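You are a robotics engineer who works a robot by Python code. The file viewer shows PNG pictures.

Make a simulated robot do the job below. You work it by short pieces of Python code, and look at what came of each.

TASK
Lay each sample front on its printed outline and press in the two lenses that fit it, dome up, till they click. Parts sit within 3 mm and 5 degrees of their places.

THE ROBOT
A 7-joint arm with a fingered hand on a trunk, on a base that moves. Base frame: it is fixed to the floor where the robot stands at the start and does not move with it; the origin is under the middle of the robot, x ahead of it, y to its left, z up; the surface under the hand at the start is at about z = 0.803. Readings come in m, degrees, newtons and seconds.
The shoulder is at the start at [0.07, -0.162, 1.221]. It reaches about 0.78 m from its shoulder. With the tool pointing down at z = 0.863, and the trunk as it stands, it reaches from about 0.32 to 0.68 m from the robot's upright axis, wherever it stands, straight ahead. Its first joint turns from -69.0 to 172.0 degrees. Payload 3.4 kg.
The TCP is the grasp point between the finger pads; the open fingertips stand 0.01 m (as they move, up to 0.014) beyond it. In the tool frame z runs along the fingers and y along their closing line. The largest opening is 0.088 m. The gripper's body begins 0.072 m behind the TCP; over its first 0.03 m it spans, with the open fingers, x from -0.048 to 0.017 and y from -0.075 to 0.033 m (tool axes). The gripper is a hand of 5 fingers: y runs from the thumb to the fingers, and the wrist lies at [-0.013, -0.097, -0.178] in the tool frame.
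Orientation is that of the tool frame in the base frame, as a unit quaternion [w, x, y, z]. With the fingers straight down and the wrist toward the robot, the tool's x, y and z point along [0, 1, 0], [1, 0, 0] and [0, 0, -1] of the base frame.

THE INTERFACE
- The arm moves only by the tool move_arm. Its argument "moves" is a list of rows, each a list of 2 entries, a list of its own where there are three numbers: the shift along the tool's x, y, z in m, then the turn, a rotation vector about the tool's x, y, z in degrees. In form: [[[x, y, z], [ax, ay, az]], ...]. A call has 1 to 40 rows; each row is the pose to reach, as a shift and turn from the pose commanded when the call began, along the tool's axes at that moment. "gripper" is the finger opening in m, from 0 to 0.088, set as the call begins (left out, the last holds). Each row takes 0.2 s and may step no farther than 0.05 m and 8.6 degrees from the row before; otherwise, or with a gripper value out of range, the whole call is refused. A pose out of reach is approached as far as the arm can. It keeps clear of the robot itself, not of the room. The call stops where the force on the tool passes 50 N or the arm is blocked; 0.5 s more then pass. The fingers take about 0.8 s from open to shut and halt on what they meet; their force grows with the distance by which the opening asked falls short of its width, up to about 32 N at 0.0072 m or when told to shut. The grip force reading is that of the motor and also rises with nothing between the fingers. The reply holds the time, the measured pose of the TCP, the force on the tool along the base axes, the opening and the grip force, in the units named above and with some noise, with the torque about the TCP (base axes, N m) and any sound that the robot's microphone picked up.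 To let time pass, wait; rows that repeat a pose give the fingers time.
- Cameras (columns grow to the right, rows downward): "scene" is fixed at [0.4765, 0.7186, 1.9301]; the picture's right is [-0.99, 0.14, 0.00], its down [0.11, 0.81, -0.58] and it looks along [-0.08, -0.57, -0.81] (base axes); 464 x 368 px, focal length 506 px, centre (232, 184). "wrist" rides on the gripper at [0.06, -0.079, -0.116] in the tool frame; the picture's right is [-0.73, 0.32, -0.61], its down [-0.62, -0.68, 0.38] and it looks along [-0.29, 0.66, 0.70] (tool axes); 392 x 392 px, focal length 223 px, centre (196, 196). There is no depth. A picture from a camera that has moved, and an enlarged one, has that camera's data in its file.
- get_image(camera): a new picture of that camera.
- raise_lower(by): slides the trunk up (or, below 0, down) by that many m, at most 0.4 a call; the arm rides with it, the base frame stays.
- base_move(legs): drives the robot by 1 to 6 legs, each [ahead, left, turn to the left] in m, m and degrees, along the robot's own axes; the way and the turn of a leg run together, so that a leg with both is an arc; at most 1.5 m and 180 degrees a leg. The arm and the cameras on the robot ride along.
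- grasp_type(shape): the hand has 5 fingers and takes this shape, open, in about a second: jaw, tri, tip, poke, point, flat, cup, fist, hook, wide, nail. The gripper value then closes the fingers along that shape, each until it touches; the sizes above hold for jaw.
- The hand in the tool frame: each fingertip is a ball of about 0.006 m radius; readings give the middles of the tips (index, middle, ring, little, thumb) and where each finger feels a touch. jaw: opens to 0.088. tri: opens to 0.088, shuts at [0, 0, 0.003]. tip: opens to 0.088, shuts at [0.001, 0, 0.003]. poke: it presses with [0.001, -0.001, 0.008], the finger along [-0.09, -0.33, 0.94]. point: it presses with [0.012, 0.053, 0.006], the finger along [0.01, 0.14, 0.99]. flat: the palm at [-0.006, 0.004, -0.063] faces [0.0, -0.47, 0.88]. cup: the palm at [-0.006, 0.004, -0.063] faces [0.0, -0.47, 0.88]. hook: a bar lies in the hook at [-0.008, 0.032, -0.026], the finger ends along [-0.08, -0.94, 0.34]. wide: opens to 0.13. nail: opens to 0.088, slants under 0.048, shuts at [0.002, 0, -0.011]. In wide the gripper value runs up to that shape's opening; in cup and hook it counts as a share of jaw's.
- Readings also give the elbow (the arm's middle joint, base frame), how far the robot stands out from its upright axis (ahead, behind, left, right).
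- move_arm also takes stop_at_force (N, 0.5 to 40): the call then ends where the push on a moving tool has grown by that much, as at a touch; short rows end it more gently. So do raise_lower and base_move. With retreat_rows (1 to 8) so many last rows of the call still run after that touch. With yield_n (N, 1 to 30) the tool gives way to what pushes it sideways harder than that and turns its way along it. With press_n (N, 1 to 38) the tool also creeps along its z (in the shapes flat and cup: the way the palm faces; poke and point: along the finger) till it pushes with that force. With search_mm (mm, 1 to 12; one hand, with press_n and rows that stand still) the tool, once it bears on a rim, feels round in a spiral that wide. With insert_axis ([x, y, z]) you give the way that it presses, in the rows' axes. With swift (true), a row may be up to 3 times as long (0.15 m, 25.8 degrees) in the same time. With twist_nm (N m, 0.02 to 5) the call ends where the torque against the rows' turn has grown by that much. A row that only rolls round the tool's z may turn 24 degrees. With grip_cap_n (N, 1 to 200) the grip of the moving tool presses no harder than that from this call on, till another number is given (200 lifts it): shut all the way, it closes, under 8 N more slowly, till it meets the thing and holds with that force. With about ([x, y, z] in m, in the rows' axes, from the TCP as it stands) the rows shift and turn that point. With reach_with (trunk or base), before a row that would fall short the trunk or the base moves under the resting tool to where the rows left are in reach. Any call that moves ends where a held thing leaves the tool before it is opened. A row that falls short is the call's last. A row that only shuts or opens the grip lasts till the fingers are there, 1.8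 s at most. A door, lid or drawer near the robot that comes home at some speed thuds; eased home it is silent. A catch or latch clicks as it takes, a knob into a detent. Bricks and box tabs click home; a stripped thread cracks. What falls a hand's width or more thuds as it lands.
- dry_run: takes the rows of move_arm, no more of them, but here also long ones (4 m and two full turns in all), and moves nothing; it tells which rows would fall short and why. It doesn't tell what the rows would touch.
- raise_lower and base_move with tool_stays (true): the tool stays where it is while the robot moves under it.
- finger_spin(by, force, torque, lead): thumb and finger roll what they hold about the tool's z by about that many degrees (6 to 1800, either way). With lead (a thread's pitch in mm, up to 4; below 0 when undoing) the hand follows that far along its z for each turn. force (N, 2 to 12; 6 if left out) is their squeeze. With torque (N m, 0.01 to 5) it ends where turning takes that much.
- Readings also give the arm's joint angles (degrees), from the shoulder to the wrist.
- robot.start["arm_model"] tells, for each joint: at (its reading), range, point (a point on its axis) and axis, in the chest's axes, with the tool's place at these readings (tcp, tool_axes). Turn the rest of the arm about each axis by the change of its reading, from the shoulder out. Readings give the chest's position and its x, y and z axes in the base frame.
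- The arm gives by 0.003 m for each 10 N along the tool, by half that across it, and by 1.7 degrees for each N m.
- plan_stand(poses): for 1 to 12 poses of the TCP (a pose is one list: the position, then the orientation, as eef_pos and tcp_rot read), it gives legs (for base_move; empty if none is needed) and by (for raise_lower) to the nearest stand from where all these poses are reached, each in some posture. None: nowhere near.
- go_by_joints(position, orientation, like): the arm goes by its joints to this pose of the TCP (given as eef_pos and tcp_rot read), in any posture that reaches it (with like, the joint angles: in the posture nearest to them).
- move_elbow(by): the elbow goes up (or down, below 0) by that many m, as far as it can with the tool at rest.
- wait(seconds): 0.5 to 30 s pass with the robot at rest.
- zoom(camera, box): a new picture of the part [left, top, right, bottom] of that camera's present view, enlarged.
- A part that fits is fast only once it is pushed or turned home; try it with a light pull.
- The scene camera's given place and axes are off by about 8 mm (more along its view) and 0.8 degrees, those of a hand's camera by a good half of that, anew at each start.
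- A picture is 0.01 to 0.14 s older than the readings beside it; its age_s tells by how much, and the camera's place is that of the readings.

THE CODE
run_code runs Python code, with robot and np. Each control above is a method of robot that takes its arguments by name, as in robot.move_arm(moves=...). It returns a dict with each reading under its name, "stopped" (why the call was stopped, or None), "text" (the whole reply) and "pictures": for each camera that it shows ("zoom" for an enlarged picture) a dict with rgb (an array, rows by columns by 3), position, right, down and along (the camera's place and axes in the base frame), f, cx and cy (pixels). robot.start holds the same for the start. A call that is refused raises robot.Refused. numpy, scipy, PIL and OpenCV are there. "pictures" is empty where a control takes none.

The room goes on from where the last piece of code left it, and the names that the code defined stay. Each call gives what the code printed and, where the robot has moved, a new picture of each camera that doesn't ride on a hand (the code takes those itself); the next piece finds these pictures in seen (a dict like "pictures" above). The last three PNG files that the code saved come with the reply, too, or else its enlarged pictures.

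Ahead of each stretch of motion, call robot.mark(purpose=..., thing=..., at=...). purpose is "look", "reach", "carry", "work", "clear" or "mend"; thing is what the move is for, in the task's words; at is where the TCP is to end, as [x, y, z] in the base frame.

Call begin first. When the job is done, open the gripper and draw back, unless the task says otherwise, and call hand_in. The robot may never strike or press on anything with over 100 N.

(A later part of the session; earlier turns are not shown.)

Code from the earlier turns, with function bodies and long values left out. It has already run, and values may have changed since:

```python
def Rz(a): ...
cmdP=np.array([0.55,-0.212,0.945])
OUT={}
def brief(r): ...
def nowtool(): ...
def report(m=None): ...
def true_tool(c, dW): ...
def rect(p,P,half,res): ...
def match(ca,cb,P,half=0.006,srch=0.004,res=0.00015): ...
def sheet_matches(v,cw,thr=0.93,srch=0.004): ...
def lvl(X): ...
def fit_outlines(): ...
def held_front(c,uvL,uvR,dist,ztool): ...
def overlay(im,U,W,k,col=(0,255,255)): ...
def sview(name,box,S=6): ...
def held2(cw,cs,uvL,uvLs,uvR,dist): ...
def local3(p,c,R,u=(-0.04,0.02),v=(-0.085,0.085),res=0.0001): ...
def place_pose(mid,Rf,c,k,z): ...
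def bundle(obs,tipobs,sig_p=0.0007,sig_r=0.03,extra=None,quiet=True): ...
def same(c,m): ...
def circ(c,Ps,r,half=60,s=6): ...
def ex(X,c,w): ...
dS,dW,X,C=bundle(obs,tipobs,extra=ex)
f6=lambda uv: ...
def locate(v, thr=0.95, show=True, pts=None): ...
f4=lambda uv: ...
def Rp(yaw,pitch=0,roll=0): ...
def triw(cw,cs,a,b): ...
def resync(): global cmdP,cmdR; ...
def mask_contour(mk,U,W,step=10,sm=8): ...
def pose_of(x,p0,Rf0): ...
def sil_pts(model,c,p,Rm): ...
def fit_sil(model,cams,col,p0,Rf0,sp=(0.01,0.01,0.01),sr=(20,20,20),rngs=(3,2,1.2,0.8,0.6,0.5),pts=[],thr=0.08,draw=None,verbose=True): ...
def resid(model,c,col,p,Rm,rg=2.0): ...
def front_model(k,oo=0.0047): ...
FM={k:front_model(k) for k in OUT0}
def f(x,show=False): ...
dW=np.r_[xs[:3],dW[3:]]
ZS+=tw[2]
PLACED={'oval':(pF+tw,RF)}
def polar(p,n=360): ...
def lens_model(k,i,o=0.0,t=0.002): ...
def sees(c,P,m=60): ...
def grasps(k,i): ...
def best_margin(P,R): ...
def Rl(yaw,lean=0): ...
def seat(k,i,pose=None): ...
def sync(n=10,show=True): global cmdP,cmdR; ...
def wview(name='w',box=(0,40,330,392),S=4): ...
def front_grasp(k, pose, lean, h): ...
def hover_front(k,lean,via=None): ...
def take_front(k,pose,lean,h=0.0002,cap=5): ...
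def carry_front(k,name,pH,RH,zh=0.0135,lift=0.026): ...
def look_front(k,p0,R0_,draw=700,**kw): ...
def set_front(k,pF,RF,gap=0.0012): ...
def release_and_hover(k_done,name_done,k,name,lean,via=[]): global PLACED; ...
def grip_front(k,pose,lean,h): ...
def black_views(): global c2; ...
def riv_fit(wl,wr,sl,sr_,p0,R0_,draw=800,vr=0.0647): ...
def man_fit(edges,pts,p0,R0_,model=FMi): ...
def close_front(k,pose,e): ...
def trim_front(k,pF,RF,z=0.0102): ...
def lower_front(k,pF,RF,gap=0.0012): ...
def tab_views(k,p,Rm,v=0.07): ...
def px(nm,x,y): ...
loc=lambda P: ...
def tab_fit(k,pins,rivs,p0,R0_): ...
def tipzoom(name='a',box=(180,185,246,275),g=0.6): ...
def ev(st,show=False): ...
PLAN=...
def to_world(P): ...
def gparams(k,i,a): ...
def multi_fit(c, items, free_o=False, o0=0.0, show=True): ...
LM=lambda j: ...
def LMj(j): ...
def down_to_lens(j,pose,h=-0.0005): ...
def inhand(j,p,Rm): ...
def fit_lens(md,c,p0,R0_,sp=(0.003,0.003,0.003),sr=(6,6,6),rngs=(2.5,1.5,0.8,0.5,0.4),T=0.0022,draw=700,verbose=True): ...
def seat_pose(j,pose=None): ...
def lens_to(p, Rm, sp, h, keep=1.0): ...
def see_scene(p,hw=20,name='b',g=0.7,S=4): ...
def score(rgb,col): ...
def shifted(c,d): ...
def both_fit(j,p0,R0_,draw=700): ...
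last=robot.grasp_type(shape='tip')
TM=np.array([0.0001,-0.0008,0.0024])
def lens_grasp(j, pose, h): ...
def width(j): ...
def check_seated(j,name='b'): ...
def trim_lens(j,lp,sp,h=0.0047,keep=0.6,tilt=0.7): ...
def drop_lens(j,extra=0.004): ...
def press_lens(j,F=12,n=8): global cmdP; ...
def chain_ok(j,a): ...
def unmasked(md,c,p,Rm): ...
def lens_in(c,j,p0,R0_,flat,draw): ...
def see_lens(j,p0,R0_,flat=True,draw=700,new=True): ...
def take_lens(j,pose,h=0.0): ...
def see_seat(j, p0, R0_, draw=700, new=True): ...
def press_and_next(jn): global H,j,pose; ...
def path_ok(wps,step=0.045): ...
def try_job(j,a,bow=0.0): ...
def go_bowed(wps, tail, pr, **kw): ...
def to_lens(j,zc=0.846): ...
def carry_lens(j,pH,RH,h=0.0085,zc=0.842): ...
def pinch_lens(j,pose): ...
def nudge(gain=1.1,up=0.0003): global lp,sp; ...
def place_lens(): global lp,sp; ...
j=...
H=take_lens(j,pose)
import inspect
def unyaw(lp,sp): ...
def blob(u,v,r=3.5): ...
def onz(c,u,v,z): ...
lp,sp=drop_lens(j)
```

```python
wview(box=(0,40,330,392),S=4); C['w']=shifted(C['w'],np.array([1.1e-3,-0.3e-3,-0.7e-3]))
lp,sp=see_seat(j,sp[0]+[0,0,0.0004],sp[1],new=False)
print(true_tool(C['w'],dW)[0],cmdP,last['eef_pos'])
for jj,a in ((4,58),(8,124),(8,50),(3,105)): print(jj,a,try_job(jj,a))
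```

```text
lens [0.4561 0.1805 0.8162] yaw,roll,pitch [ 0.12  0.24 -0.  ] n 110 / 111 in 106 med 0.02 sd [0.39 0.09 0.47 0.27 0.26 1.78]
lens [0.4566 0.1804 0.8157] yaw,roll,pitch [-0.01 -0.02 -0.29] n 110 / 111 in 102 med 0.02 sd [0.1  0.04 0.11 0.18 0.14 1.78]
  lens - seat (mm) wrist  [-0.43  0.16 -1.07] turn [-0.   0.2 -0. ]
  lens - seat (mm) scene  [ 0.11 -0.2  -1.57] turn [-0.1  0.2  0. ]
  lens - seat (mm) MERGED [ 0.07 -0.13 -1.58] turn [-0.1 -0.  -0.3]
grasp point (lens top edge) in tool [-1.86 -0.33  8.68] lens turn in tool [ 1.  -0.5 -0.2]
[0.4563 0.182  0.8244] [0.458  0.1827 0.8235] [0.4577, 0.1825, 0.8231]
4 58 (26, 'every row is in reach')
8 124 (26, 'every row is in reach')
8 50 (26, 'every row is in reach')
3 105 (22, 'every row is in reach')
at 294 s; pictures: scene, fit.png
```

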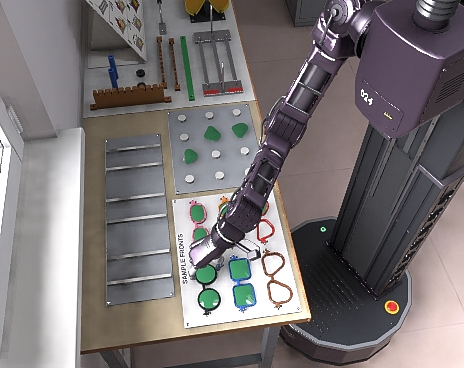

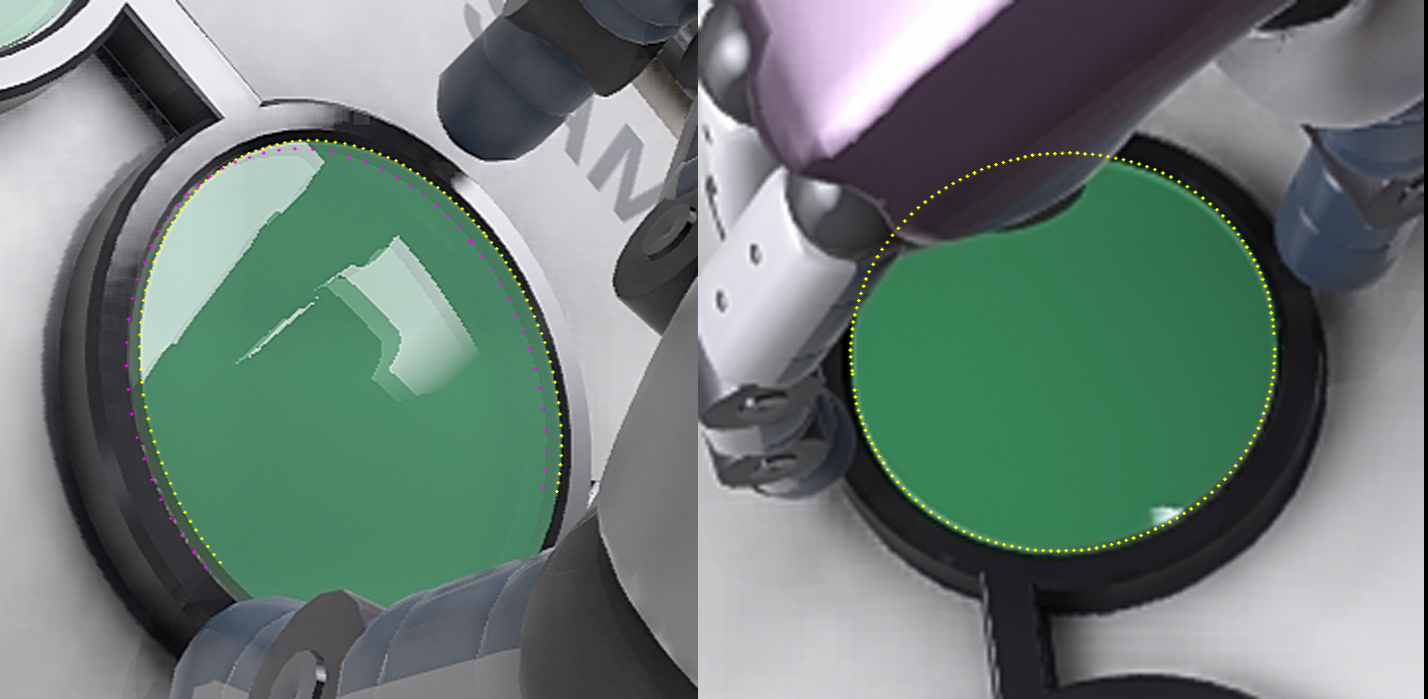

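```python
press_and_next(4)
print(H is not None, last.get('touch'), last['finger_gap'])
```

```text
clock 294.9 | eef_pos [0.4584, 0.1803, 0.8282] | ft_force [0.0, 0.3, -0.5] | finger_gap 0.0485 | gripper_force 0.1 | joint [20.1, 6.0, -36.4, 81.7, -11.4, -67.8, 49.5] | tips [-0.0004, 0.0304, 0.0037] [0.0004, -0.0313, 0.0016] | stopped None
   >> joints allow a turn about the tool's z of: [30.0, -120.0]
clock 298.7 | eef_pos [0.4593, 0.1823, 0.8228] | ft_force [-3.3, -0.9, 11.0] | finger_gap 0.0042 | gripper_force 7.6 | joint [20.2, 5.7, -36.3, 79.9, -11.7, -66.1, 49.8] | tips [0.001, 0.0019, 0.0026] [-0.0001, -0.0058, 0.0007] | stopped None
   >> mean force: [-2.01, -1.35, 12.85]
   >> touch: [-, -, -, -, [0.0018, -0.0052, 0.0064]]
   >> joints allow a turn about the tool's z of: [30.0, -110.0]
   >> heard: snap
SNAPPED
clock 299.5 | eef_pos [0.4589, 0.1804, 0.832] | ft_force [0.0, 0.1, 0.1] | finger_gap 0.0111 | gripper_force 0.1 | joint [20.0, 6.0, -36.1, 82.7, -11.4, -68.8, 49.0] | tips [0.001, 0.0114, 0.0033] [-0.0006, -0.0118, 0.0023] | stopped None
   >> joints allow a turn about the tool's z of: [30.0, -120.0]
sync: change [ 0.0931 -0.4214 -2.2601] [0.0137 0.5439 0.1135] reading-cmd [-0.1821 -0.3456 -1.5399] rms 0.87
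bow 0 14 rows
clock 303.3 | eef_pos [0.3901, -0.2522, 0.8316] | ft_force [-0.4, -0.8, 0.6] | finger_gap 0.0527 | gripper_force 0.0 | joint [-51.6, 69.9, 0.8, 102.4, 19.4, -8.4, 44.0] | tips [0.0002, 0.0321, 0.0031] [0.0003, -0.0336, 0.0023] | stopped None
   >> joints allow a turn about the tool's z of: [110.0, -270.0]
sync: change [ 0.0855 -0.2365 -0.0317] [-0.1216 -0.2671  0.047 ] reading-cmd [-1.0384  1.3526  0.0156] rms 0.70
tool by camera - cmd (mm) [-0.6226  0.3344  0.4396] deg [ 0.0811 -0.0421  0.0633] | reading-cmd [-1.0384  1.3526  0.0156] [-0.0111  0.0735  0.0338]
lens [ 0.3863 -0.2534  0.8172] yaw,roll,pitch [-24.81  -0.27  -0.01] n 138 / 138 in 137 med 0.03 sd [0.17 0.04 0.22 0.13 0.16 0.22]
seen-known [-0.4299  0.2191  0.4452] elbow [0.1649, -0.4117, 1.2035]
scene: front off [0.53 0.61] lens off seat (as if level with the rim top) [ 0.12 -1.16] yaw -0.1
clock 304.4 | eef_pos [0.3916, -0.2522, 0.8179] | ft_force [0.8, -0.3, 0.0] | finger_gap 0.0527 | gripper_force 0.0 | joint [-46.1, 68.8, -4.9, 99.5, 19.6, -7.7, 43.3] | tips [0.0002, 0.0321, 0.0031] [0.0003, -0.0336, 0.0023] | stopped None
   >> joints allow a turn about the tool's z of: [120.0, -270.0]
lens [ 0.385  -0.2533  0.8164] yaw,roll,pitch [-24.69  -0.44   0.03] n 129 / 129 in 127 med 0.03 sd [0.18 0.04 0.22 0.13 0.16 0.27]
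tool - wanted (tool axes, mm) [ 0.23 -0.29  0.66]
clock 305.5 | eef_pos [0.3917, -0.2523, 0.8184] | ft_force [0.4, -0.9, -0.4] | finger_gap 0.0422 | gripper_force 1.9 | joint [-46.2, 68.8, -4.7, 99.6, 19.5, -7.6, 43.2] | tips [0.0002, 0.0256, 0.0039] [0.0004, -0.0284, 0.0027] | stopped None
   >> mean force: [0.09, -0.03, 0.24]
   >> touch: [[0.0011, 0.0222, 0.0031], -, -, -, [-0.0006, -0.0225, 0.003]]
   >> joints allow a turn about the tool's z of: [120.0, -270.0]
lens [ 0.3844 -0.2527  0.8163] yaw,roll,pitch [-23.66  -0.6    0.16] n 122 / 126 in 120 med 0.03 sd [0.3  0.06 0.36 0.18 0.28 0.26]
grasp point (lens top edge) in tool [ 1.08 -1.02  0.63] lens turn in tool [ 1.   0.  -1.2]
True [[0.0011, 0.0222, 0.0031], None, None, None, [-0.0006, -0.0225, 0.003]] 0.0422
at 306 s; pictures: scene, b.png, fit.png
```

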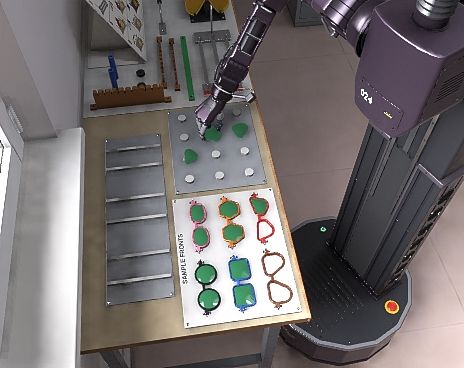

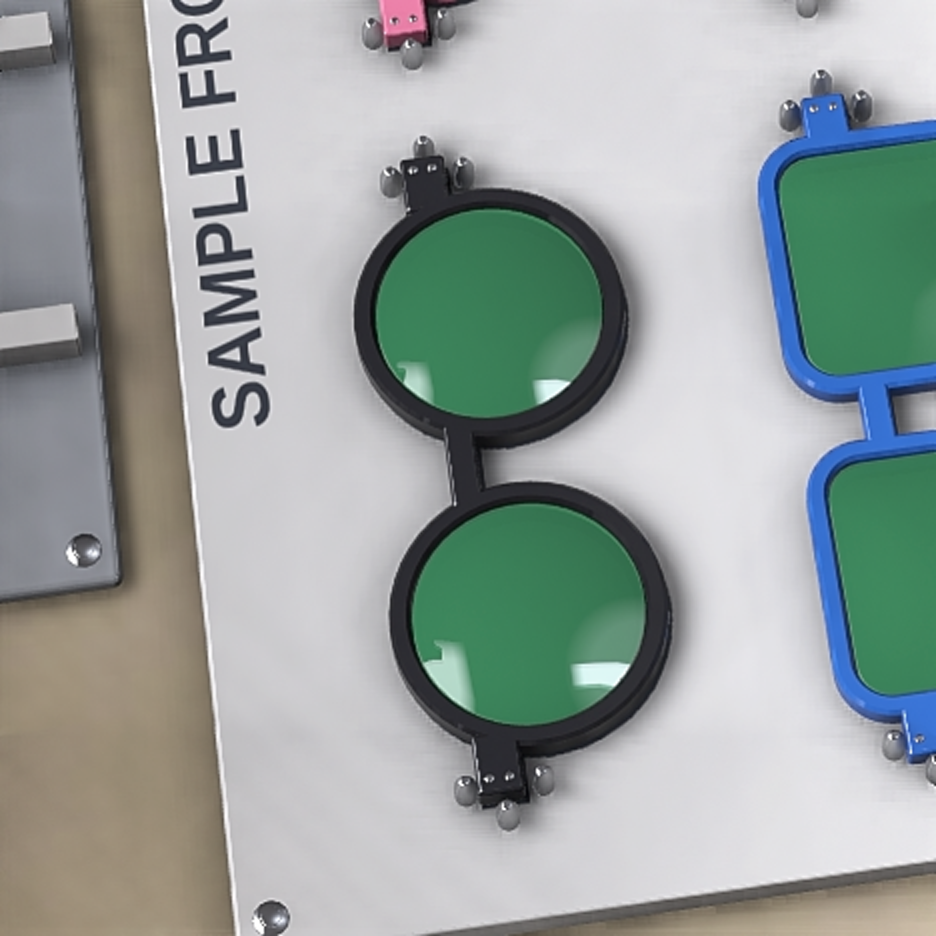

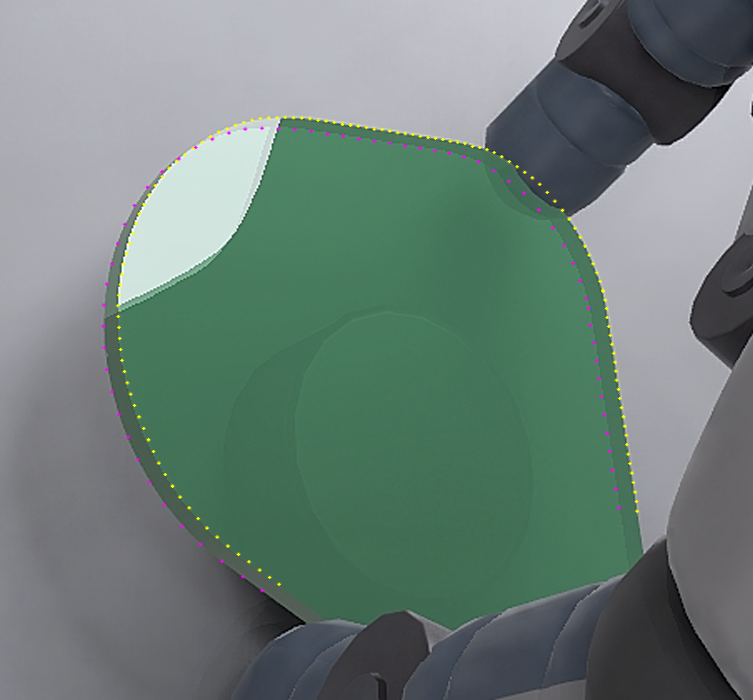

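```python
PLACED['round']=(np.array([0.4654,0.2126,0.8156]),Rz(0.12))
k='avi'
see_scene(np.r_[OUT[k][0],ZS],hw=39,name='b',g=0.9,S=2)
pp=fit_sil(FM[k],[C['s1']],k,*PLACED[k],sp=(0.001,0.001,0.00005),sr=(0.05,0.05,0.5),rngs=(1.5,1,0.7,0.5),draw=900)
print(PLACED[k][0],pp[0],OUT[k]); PLACED[k]=pp
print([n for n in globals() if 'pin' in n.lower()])
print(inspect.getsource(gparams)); print(gparams('avi',0,58),gparams('avi',1,124),gparams('avi',1,50),gparams('cat',0,105),TM)
```

```text
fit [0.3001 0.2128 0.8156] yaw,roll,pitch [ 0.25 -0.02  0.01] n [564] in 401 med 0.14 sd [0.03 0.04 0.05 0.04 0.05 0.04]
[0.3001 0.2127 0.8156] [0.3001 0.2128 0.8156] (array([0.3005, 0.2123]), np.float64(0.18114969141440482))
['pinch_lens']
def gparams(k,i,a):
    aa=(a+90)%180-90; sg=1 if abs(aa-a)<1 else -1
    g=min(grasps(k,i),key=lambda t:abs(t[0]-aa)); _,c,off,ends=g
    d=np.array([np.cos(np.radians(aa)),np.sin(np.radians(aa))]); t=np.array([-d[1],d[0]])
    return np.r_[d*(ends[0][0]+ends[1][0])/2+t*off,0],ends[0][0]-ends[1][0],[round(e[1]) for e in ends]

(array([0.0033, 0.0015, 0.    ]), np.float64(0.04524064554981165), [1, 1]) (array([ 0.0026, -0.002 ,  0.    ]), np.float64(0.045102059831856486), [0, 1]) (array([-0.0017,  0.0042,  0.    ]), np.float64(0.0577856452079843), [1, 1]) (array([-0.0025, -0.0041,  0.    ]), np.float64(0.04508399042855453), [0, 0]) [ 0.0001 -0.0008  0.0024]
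at 306 s; pictures: b.png, fit.png
```

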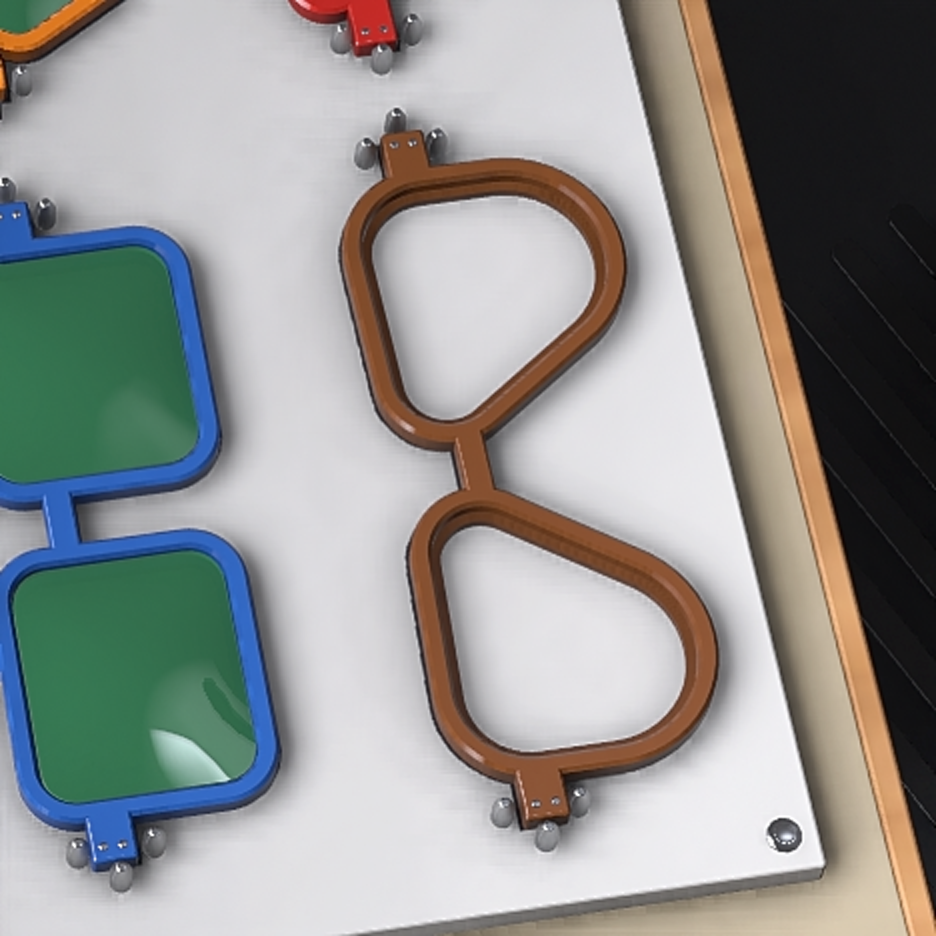

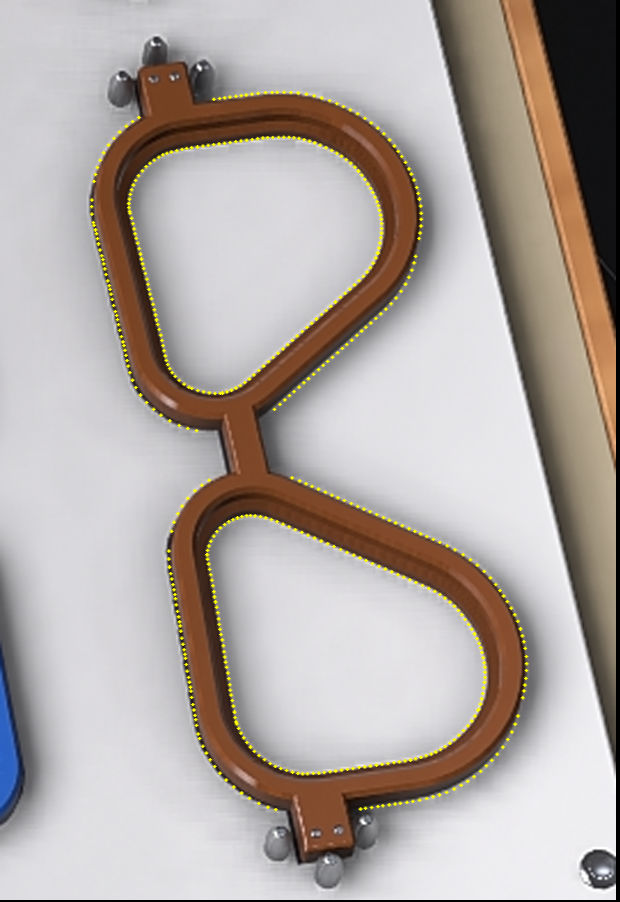

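```python
c=C['s1']
pins=[onz(c,u/2,v/2,0.8185) for u,v in ((501,803),(580,792),(546,827),(364,144),(437,133),(395,113))]
print(np.round(np.array(pins)*1e3,1), ZS)
def tips_at(j,a,extra):
    k,i,_=PLAN[j]; g=gparams(k,i,a); ps,Rs=seat_pose(j); c0=ps+Rs@g[0]; d=Rz(a)@[1,0,0]
    return [(c0+s*d*(g[1]/2+0.005+extra/2))[:2] for s in (1,-1)]
for jj,a in ((4,58),(8,124),(8,50)):
    for ex in (0,0.004):
        T=tips_at(jj,a,ex); print(jj,a,ex,np.round(np.array(T)*1e3,1).tolist(),[round(min(np.linalg.norm(t-p[:2]) for p in pins)*1e3,1) for t in T])
```

```text
[[309.4 284.6 818.5]
 [294.  284.6 818.5]
 [301.8 290.6 818.5]
 [309.7 142.  818.5]
 [294.4 141.7 818.5]
 [302.1 135.9 818.5]] 0.8087909923857716
4 58 0 [[309.4, 275.9], [280.1, 229.1]] [np.float64(8.7), np.float64(57.2)]
4 58 0.004 [[310.5, 277.6], [279.1, 227.4]] [np.float64(7.1), np.float64(59.1)]
8 124 0 [[279.0, 195.3], [309.8, 149.6]] [np.float64(55.8), np.float64(7.6)]
8 124 0.004 [[277.9, 196.9], [310.9, 147.9]] [np.float64(57.7), np.float64(6.0)]
8 50 0 [[311.9, 204.5], [268.3, 152.6]] [np.float64(62.5), np.float64(28.3)]
8 50 0.004 [[313.2, 206.0], [267.0, 151.1]] [np.float64(64.1), np.float64(29.0)]
at 306 s; pictures: none, as the robot has not moved
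```

```python
lp,sp=carry_lens(j,*H,h=0.0095)
print(last.get('touch'), last['finger_gap'], last['ft_force'])
```

```text
bow 0 18 rows
clock 310.0 | eef_pos [0.2982, 0.2545, 0.8277] | ft_force [0.0, -0.6, -0.4] | finger_gap 0.0418 | gripper_force 1.9 | joint [12.6, 5.3, -50.0, 93.8, 0.1, -61.7, 21.2] | tips [-0.0001, 0.027, 0.0031] [0.0006, -0.0287, 0.0032] | stopped None
   >> touch: [[-0.0004, 0.0228, 0.0027], -, -, -, [-0.0003, -0.0227, 0.0025]]
   >> joints allow a turn about the tool's z of: [30.0, -130.0]
tool by camera - cmd (mm) [ 1.5479 -0.7691  1.5654] deg [ 0.3292  0.0616 -0.048 ] | reading-cmd [1.9716 1.7145 0.2664] [0.2851 0.021  0.0622]
multi: seen-known [ 1.37 -0.56  0.17] o -0.00 [237] med 0.27
lens [0.2919 0.2506 0.828 ] yaw,roll,pitch [-0.32  0.04 -0.87] n 123 / 125 in 111 med 0.04 sd [0.27 0.18 0.39 0.21 0.31 0.29]
lens [0.2928 0.2511 0.8267] yaw,roll,pitch [-0.37  0.33 -1.83] n 122 / 124 in 106 med 0.06 sd [0.08 0.07 0.11 0.24 0.15 0.32]
  lens - seat (mm) wrist  [ 0.4  -0.44 10.67] turn [-0.6  0.  -0.9]
  lens - seat (mm) scene  [ 1.57 -0.06  9.4 ] turn [-0.6  0.6 -1.4]
  lens - seat (mm) MERGED [ 1.52 -0.06  9.37] turn [-0.6  0.3 -1.8]
grasp point (lens top edge) in tool [-0.01 -0.23  2.05] lens turn in tool [ 0.  -1.6 -0.6]
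[[-0.0004, 0.0228, 0.0027], None, None, None, [-0.0003, -0.0227, 0.0025]] 0.0418 [0.0, -0.6, -0.4]
at 310 s; pictures: scene, fit.png
```

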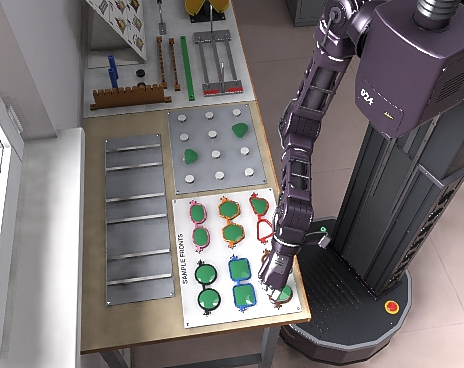

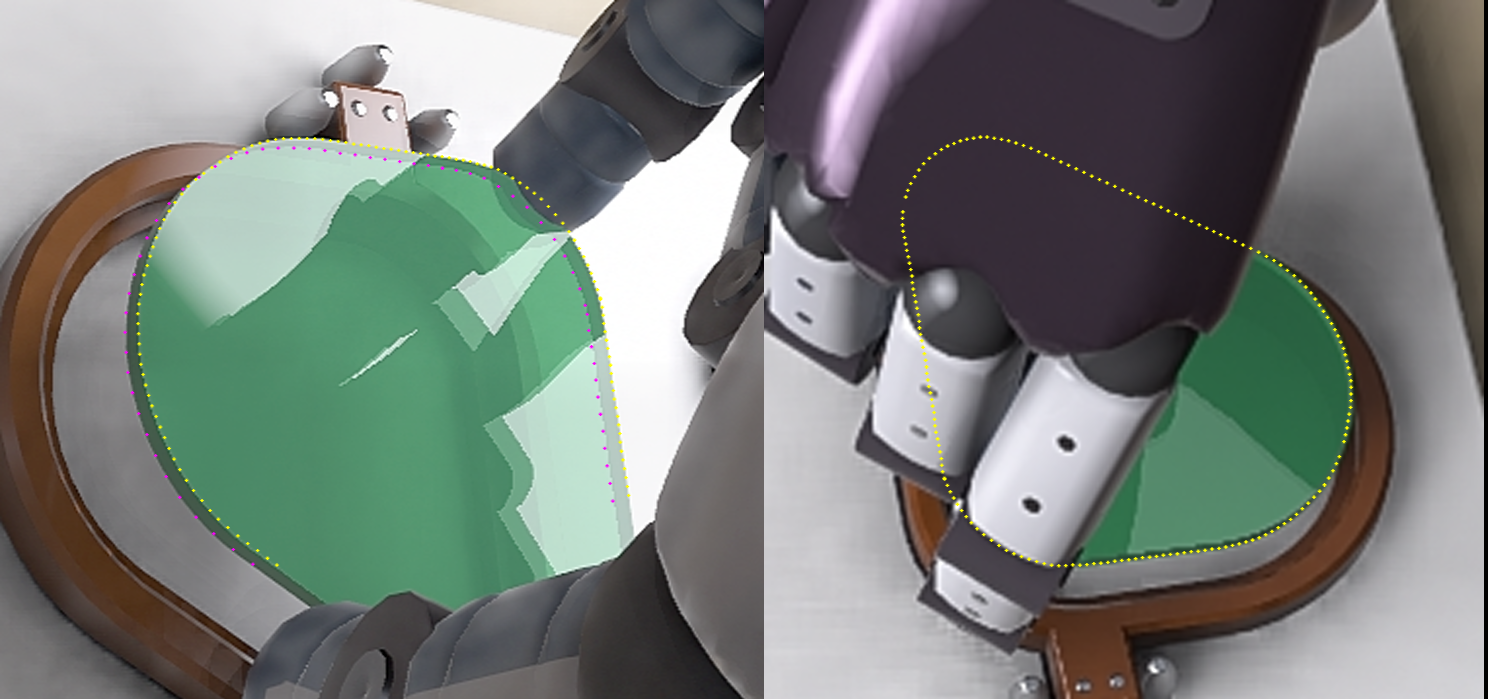

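```python
lp,sp=trim_lens(j,lp,sp,h=0.0062,tilt=0.3,keep=0.75)
print(last.get('touch'), last['finger_gap'], last['ft_force'])
```

```text
clock 310.7 | eef_pos [0.2951, 0.253, 0.8242] | ft_force [-0.3, -0.5, 0.1] | finger_gap 0.0418 | gripper_force 2.3 | joint [12.6, 5.3, -50.2, 93.3, 0.9, -61.5, 20.8] | tips [-0.0001, 0.027, 0.0031] [0.0006, -0.0287, 0.0032] | stopped None
   >> touch: [[-0.0003, 0.0224, 0.0032], -, -, -, [-0.0003, -0.0228, 0.0026]]
   >> joints allow a turn about the tool's z of: [30.0, -130.0]
tool by camera - cmd (mm) [-0.9917 -0.2353  0.1011] deg [-0.0155  0.0325 -0.0791] | reading-cmd [ 0.3454  0.1624 -0.3742] [-0.0392  0.0694 -0.0882]
multi: seen-known [ 0.44  0.84 -0.11] o -0.00 [228] med 0.20
lens [0.2889 0.2498 0.8238] yaw,roll,pitch [ 0.33 -0.38 -0.49] n 120 / 125 in 101 med 0.04 sd [0.27 0.18 0.4  0.22 0.32 0.29]
lens [0.2897 0.2503 0.8227] yaw,roll,pitch [ 0.3  -0.18 -1.37] n 122 / 124 in 100 med 0.07 sd [0.08 0.07 0.12 0.25 0.15 0.32]
  lens - seat (mm) wrist  [-2.59 -1.26  6.56] turn [ 0.1 -0.4 -0.5]
  lens - seat (mm) scene  [-1.53 -0.98  5.44] turn [ 0.3  0.2 -1. ]
  lens - seat (mm) MERGED [-1.59 -0.96  5.41] turn [ 0.  -0.2 -1.4]
grasp point (lens top edge) in tool [-0.01 -0.27  2.02] lens turn in tool [ 0.1 -1.6 -0.7]
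[[-0.0003, 0.0224, 0.0032], None, None, None, [-0.0003, -0.0228, 0.0026]] 0.0418 [-0.3, -0.5, 0.1]
at 311 s; pictures: scene, fit.png
```

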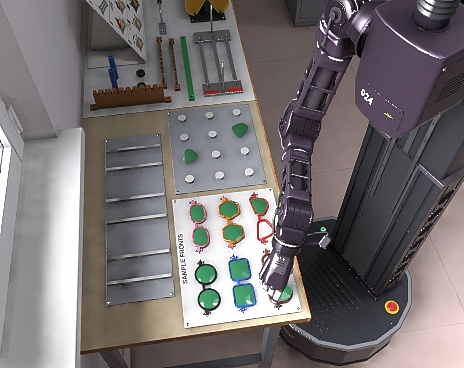

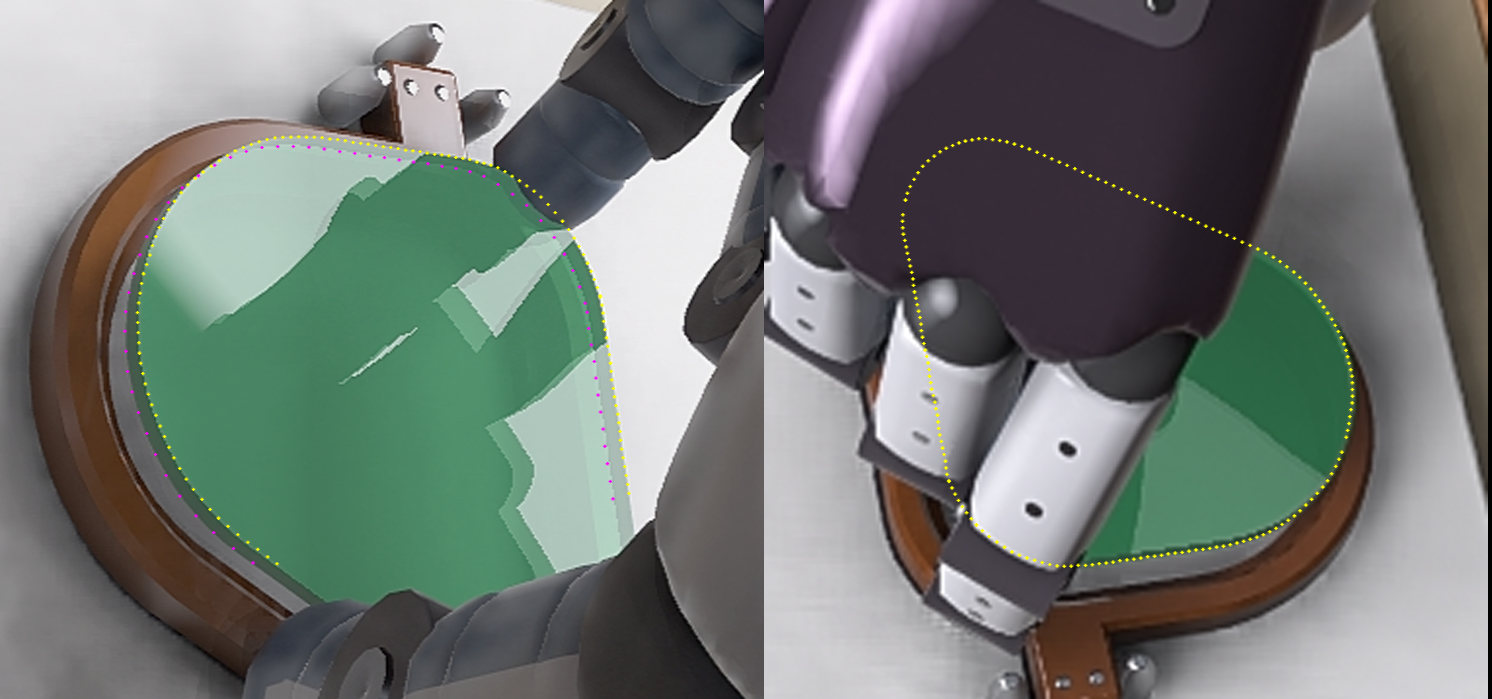

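```python
nudge(gain=0.85,up=0.0004)
print(last.get('touch'), last['finger_gap'], last['ft_force'])
```

```text
clock 311.3 | eef_pos [0.2984, 0.2539, 0.8234] | ft_force [0.3, -0.4, 0.9] | finger_gap 0.0418 | gripper_force 2.6 | joint [13.6, 5.7, -51.0, 92.9, 1.4, -61.4, 21.7] | tips [-0.0001, 0.027, 0.0031] [0.0006, -0.0287, 0.0032] | stopped None
   >> touch: [[0.0001, 0.0214, 0.003], -, -, -, [0.0, -0.0233, 0.0035]]
   >> joints allow a turn about the tool's z of: [30.0, -120.0]
multi: seen-known [ 2.17 -0.66 -1.53] o -0.00 [232] med 0.23
lens [0.2917 0.2508 0.8239] yaw,roll,pitch [ 0.19 -0.3  -0.24] n 122 / 125 in 113 med 0.03 sd [0.25 0.17 0.38 0.21 0.29 0.29]
lens [0.2924 0.2513 0.8227] yaw,roll,pitch [ 0.02  0.04 -1.11] n 121 / 124 in 110 med 0.06 sd [0.08 0.07 0.12 0.24 0.15 0.32]
  lens - seat (mm) wrist  [ 0.15 -0.18  6.58] turn [-0.1 -0.3 -0.2]
  lens - seat (mm) scene  [1.14 0.23 5.4 ] turn [-0.2  0.3 -0.8]
  lens - seat (mm) MERGED [1.11 0.2  5.39] turn [-0.2  0.  -1.1]
grasp point (lens top edge) in tool [ 0.09 -0.25  2.01] lens turn in tool [-0.  -1.5 -0.6]
[[0.0001, 0.0214, 0.003], None, None, None, [0.0, -0.0233, 0.0035]] 0.0418 [0.3, -0.4, 0.9]
at 311 s; pictures: scene, fit.png
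```

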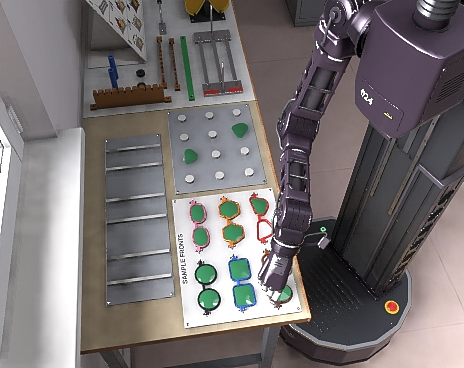

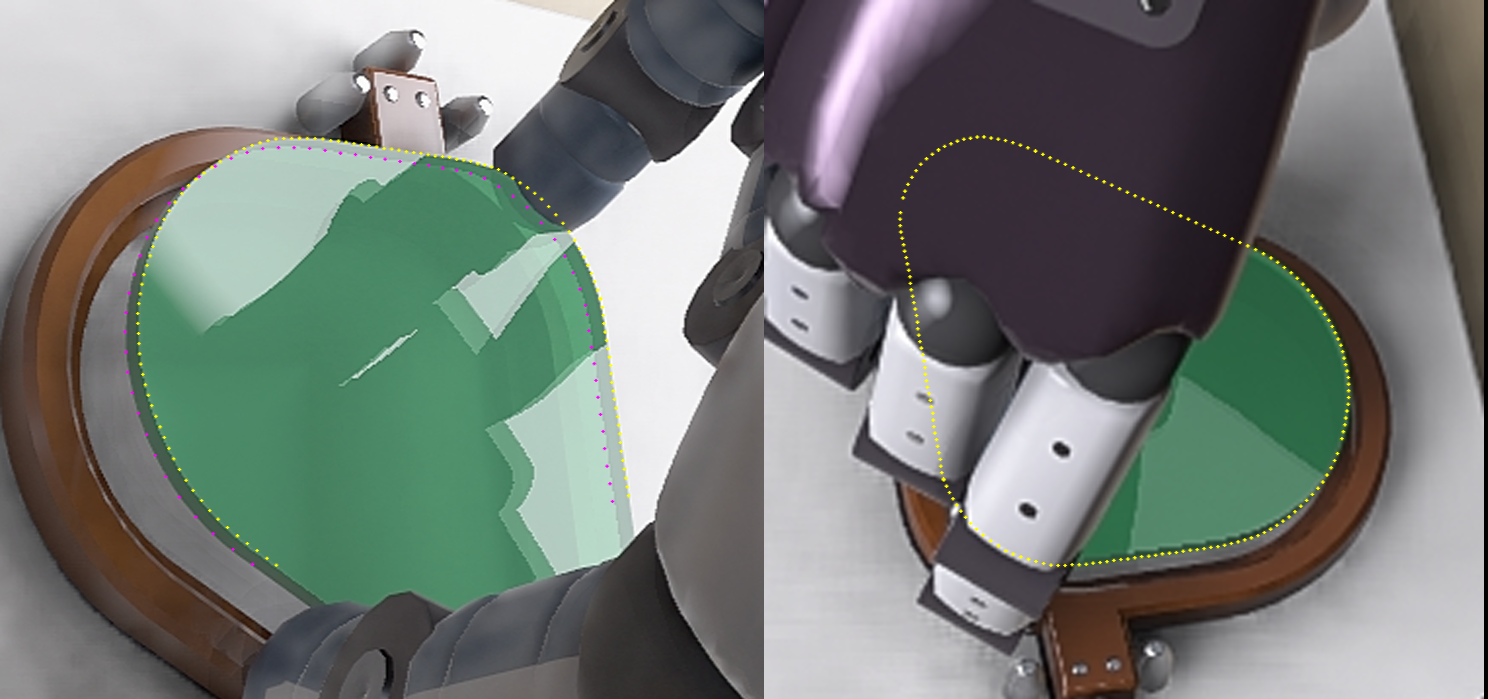

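```python
nudge(gain=0.5,up=0.0)
print(last.get('touch'), last['finger_gap'], last['ft_force'])
```

```text
clock 311.8 | eef_pos [0.2962, 0.2537, 0.826] | ft_force [-0.1, 0.5, -0.2] | finger_gap 0.0418 | gripper_force 2.4 | joint [13.4, 5.7, -51.1, 93.1, 1.2, -61.5, 21.8] | tips [-0.0001, 0.027, 0.0031] [0.0006, -0.0287, 0.0032] | stopped None
   >> touch: [[0.0001, 0.0218, 0.003], -, -, -, [-0.0005, -0.0229, 0.0039]]
   >> joints allow a turn about the tool's z of: [30.0, -120.0]
multi: seen-known [ 1.34 -0.3  -1.11] o -0.00 [220] med 0.21
lens [0.2899 0.2507 0.824 ] yaw,roll,pitch [ 0.35 -0.3  -0.5 ] n 120 / 125 in 111 med 0.03 sd [0.25 0.17 0.38 0.21 0.29 0.29]
lens [0.2907 0.2512 0.8228] yaw,roll,pitch [ 0.14  0.06 -1.44] n 118 / 124 in 104 med 0.07 sd [0.08 0.07 0.12 0.25 0.15 0.34]
  lens - seat (mm) wrist  [-1.58 -0.32  6.7 ] turn [ 0.1 -0.3 -0.5]
  lens - seat (mm) scene  [-0.48  0.02  5.46] turn [ 0.1  0.4 -1.1]
  lens - seat (mm) MERGED [-0.52  0.03  5.46] turn [-0.1  0.1 -1.4]
grasp point (lens top edge) in tool [-0.03 -0.21  2.08] lens turn in tool [-0.1 -1.6 -0.6]
[[0.0001, 0.0218, 0.003], None, None, None, [-0.0005, -0.0229, 0.0039]] 0.0418 [-0.1, 0.5, -0.2]
at 312 s; pictures: scene, fit.png
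```

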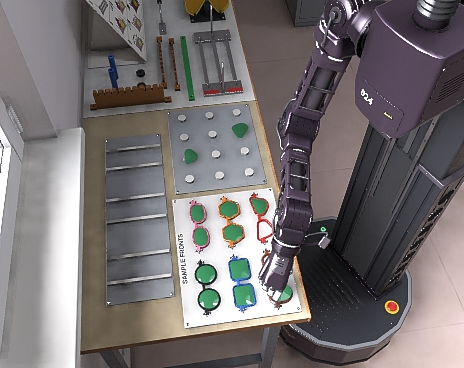

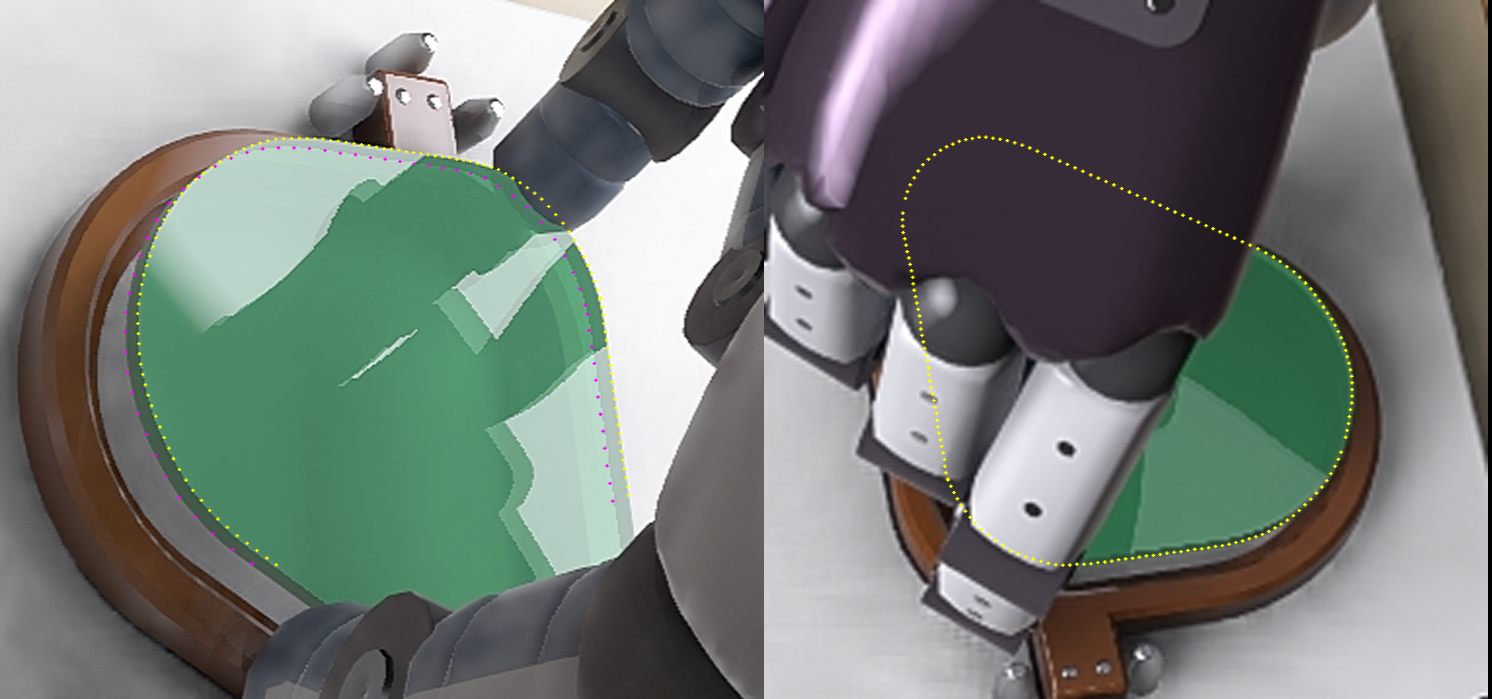

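```python
lp,sp=drop_lens(j,extra=0.003)
print(last.get('touch'), last['finger_gap'], last['ft_force'])
```

```text
clock 312.9 | eef_pos [0.296, 0.2536, 0.826] | ft_force [-0.1, -0.3, -0.1] | finger_gap 0.0482 | gripper_force 0.0 | joint [13.4, 5.7, -51.0, 93.1, 1.2, -61.5, 21.7] | tips [-0.001, 0.0306, 0.0028] [-0.0009, -0.0303, 0.0035] | stopped None
   >> mean force: [-0.1, -0.02, 0.34]
   >> joints allow a turn about the tool's z of: [30.0, -120.0]
multi: seen-known [ 1.46 -0.1  -1.19] o -0.00 [203] med 0.15
lens [0.2898 0.2505 0.8168] yaw,roll,pitch [-0.53 -0.53  0.42] n 123 / 133 in 105 med 0.04 sd [0.26 0.17 0.39 0.18 0.3  0.27]
lens [0.2911 0.2512 0.815 ] yaw,roll,pitch [ 0.04 -0.2  -0.83] n 120 / 133 in 104 med 0.05 sd [0.08 0.06 0.12 0.19 0.15 0.28]
  lens - seat (mm) wrist  [-1.71 -0.49 -0.44] turn [-0.8 -0.5  0.4]
  lens - seat (mm) scene  [-0.02 -0.14 -2.29] turn [-0.6 -0.1 -0.1]
  lens - seat (mm) MERGED [-0.12 -0.08 -2.3 ] turn [-0.2 -0.2 -0.8]
grasp point (lens top edge) in tool [-0.55  0.1   9.97] lens turn in tool [ 0.5 -1.2 -0.5]
None 0.0482 [-0.1, -0.3, -0.1]
at 313 s; pictures: scene, fit.png
```

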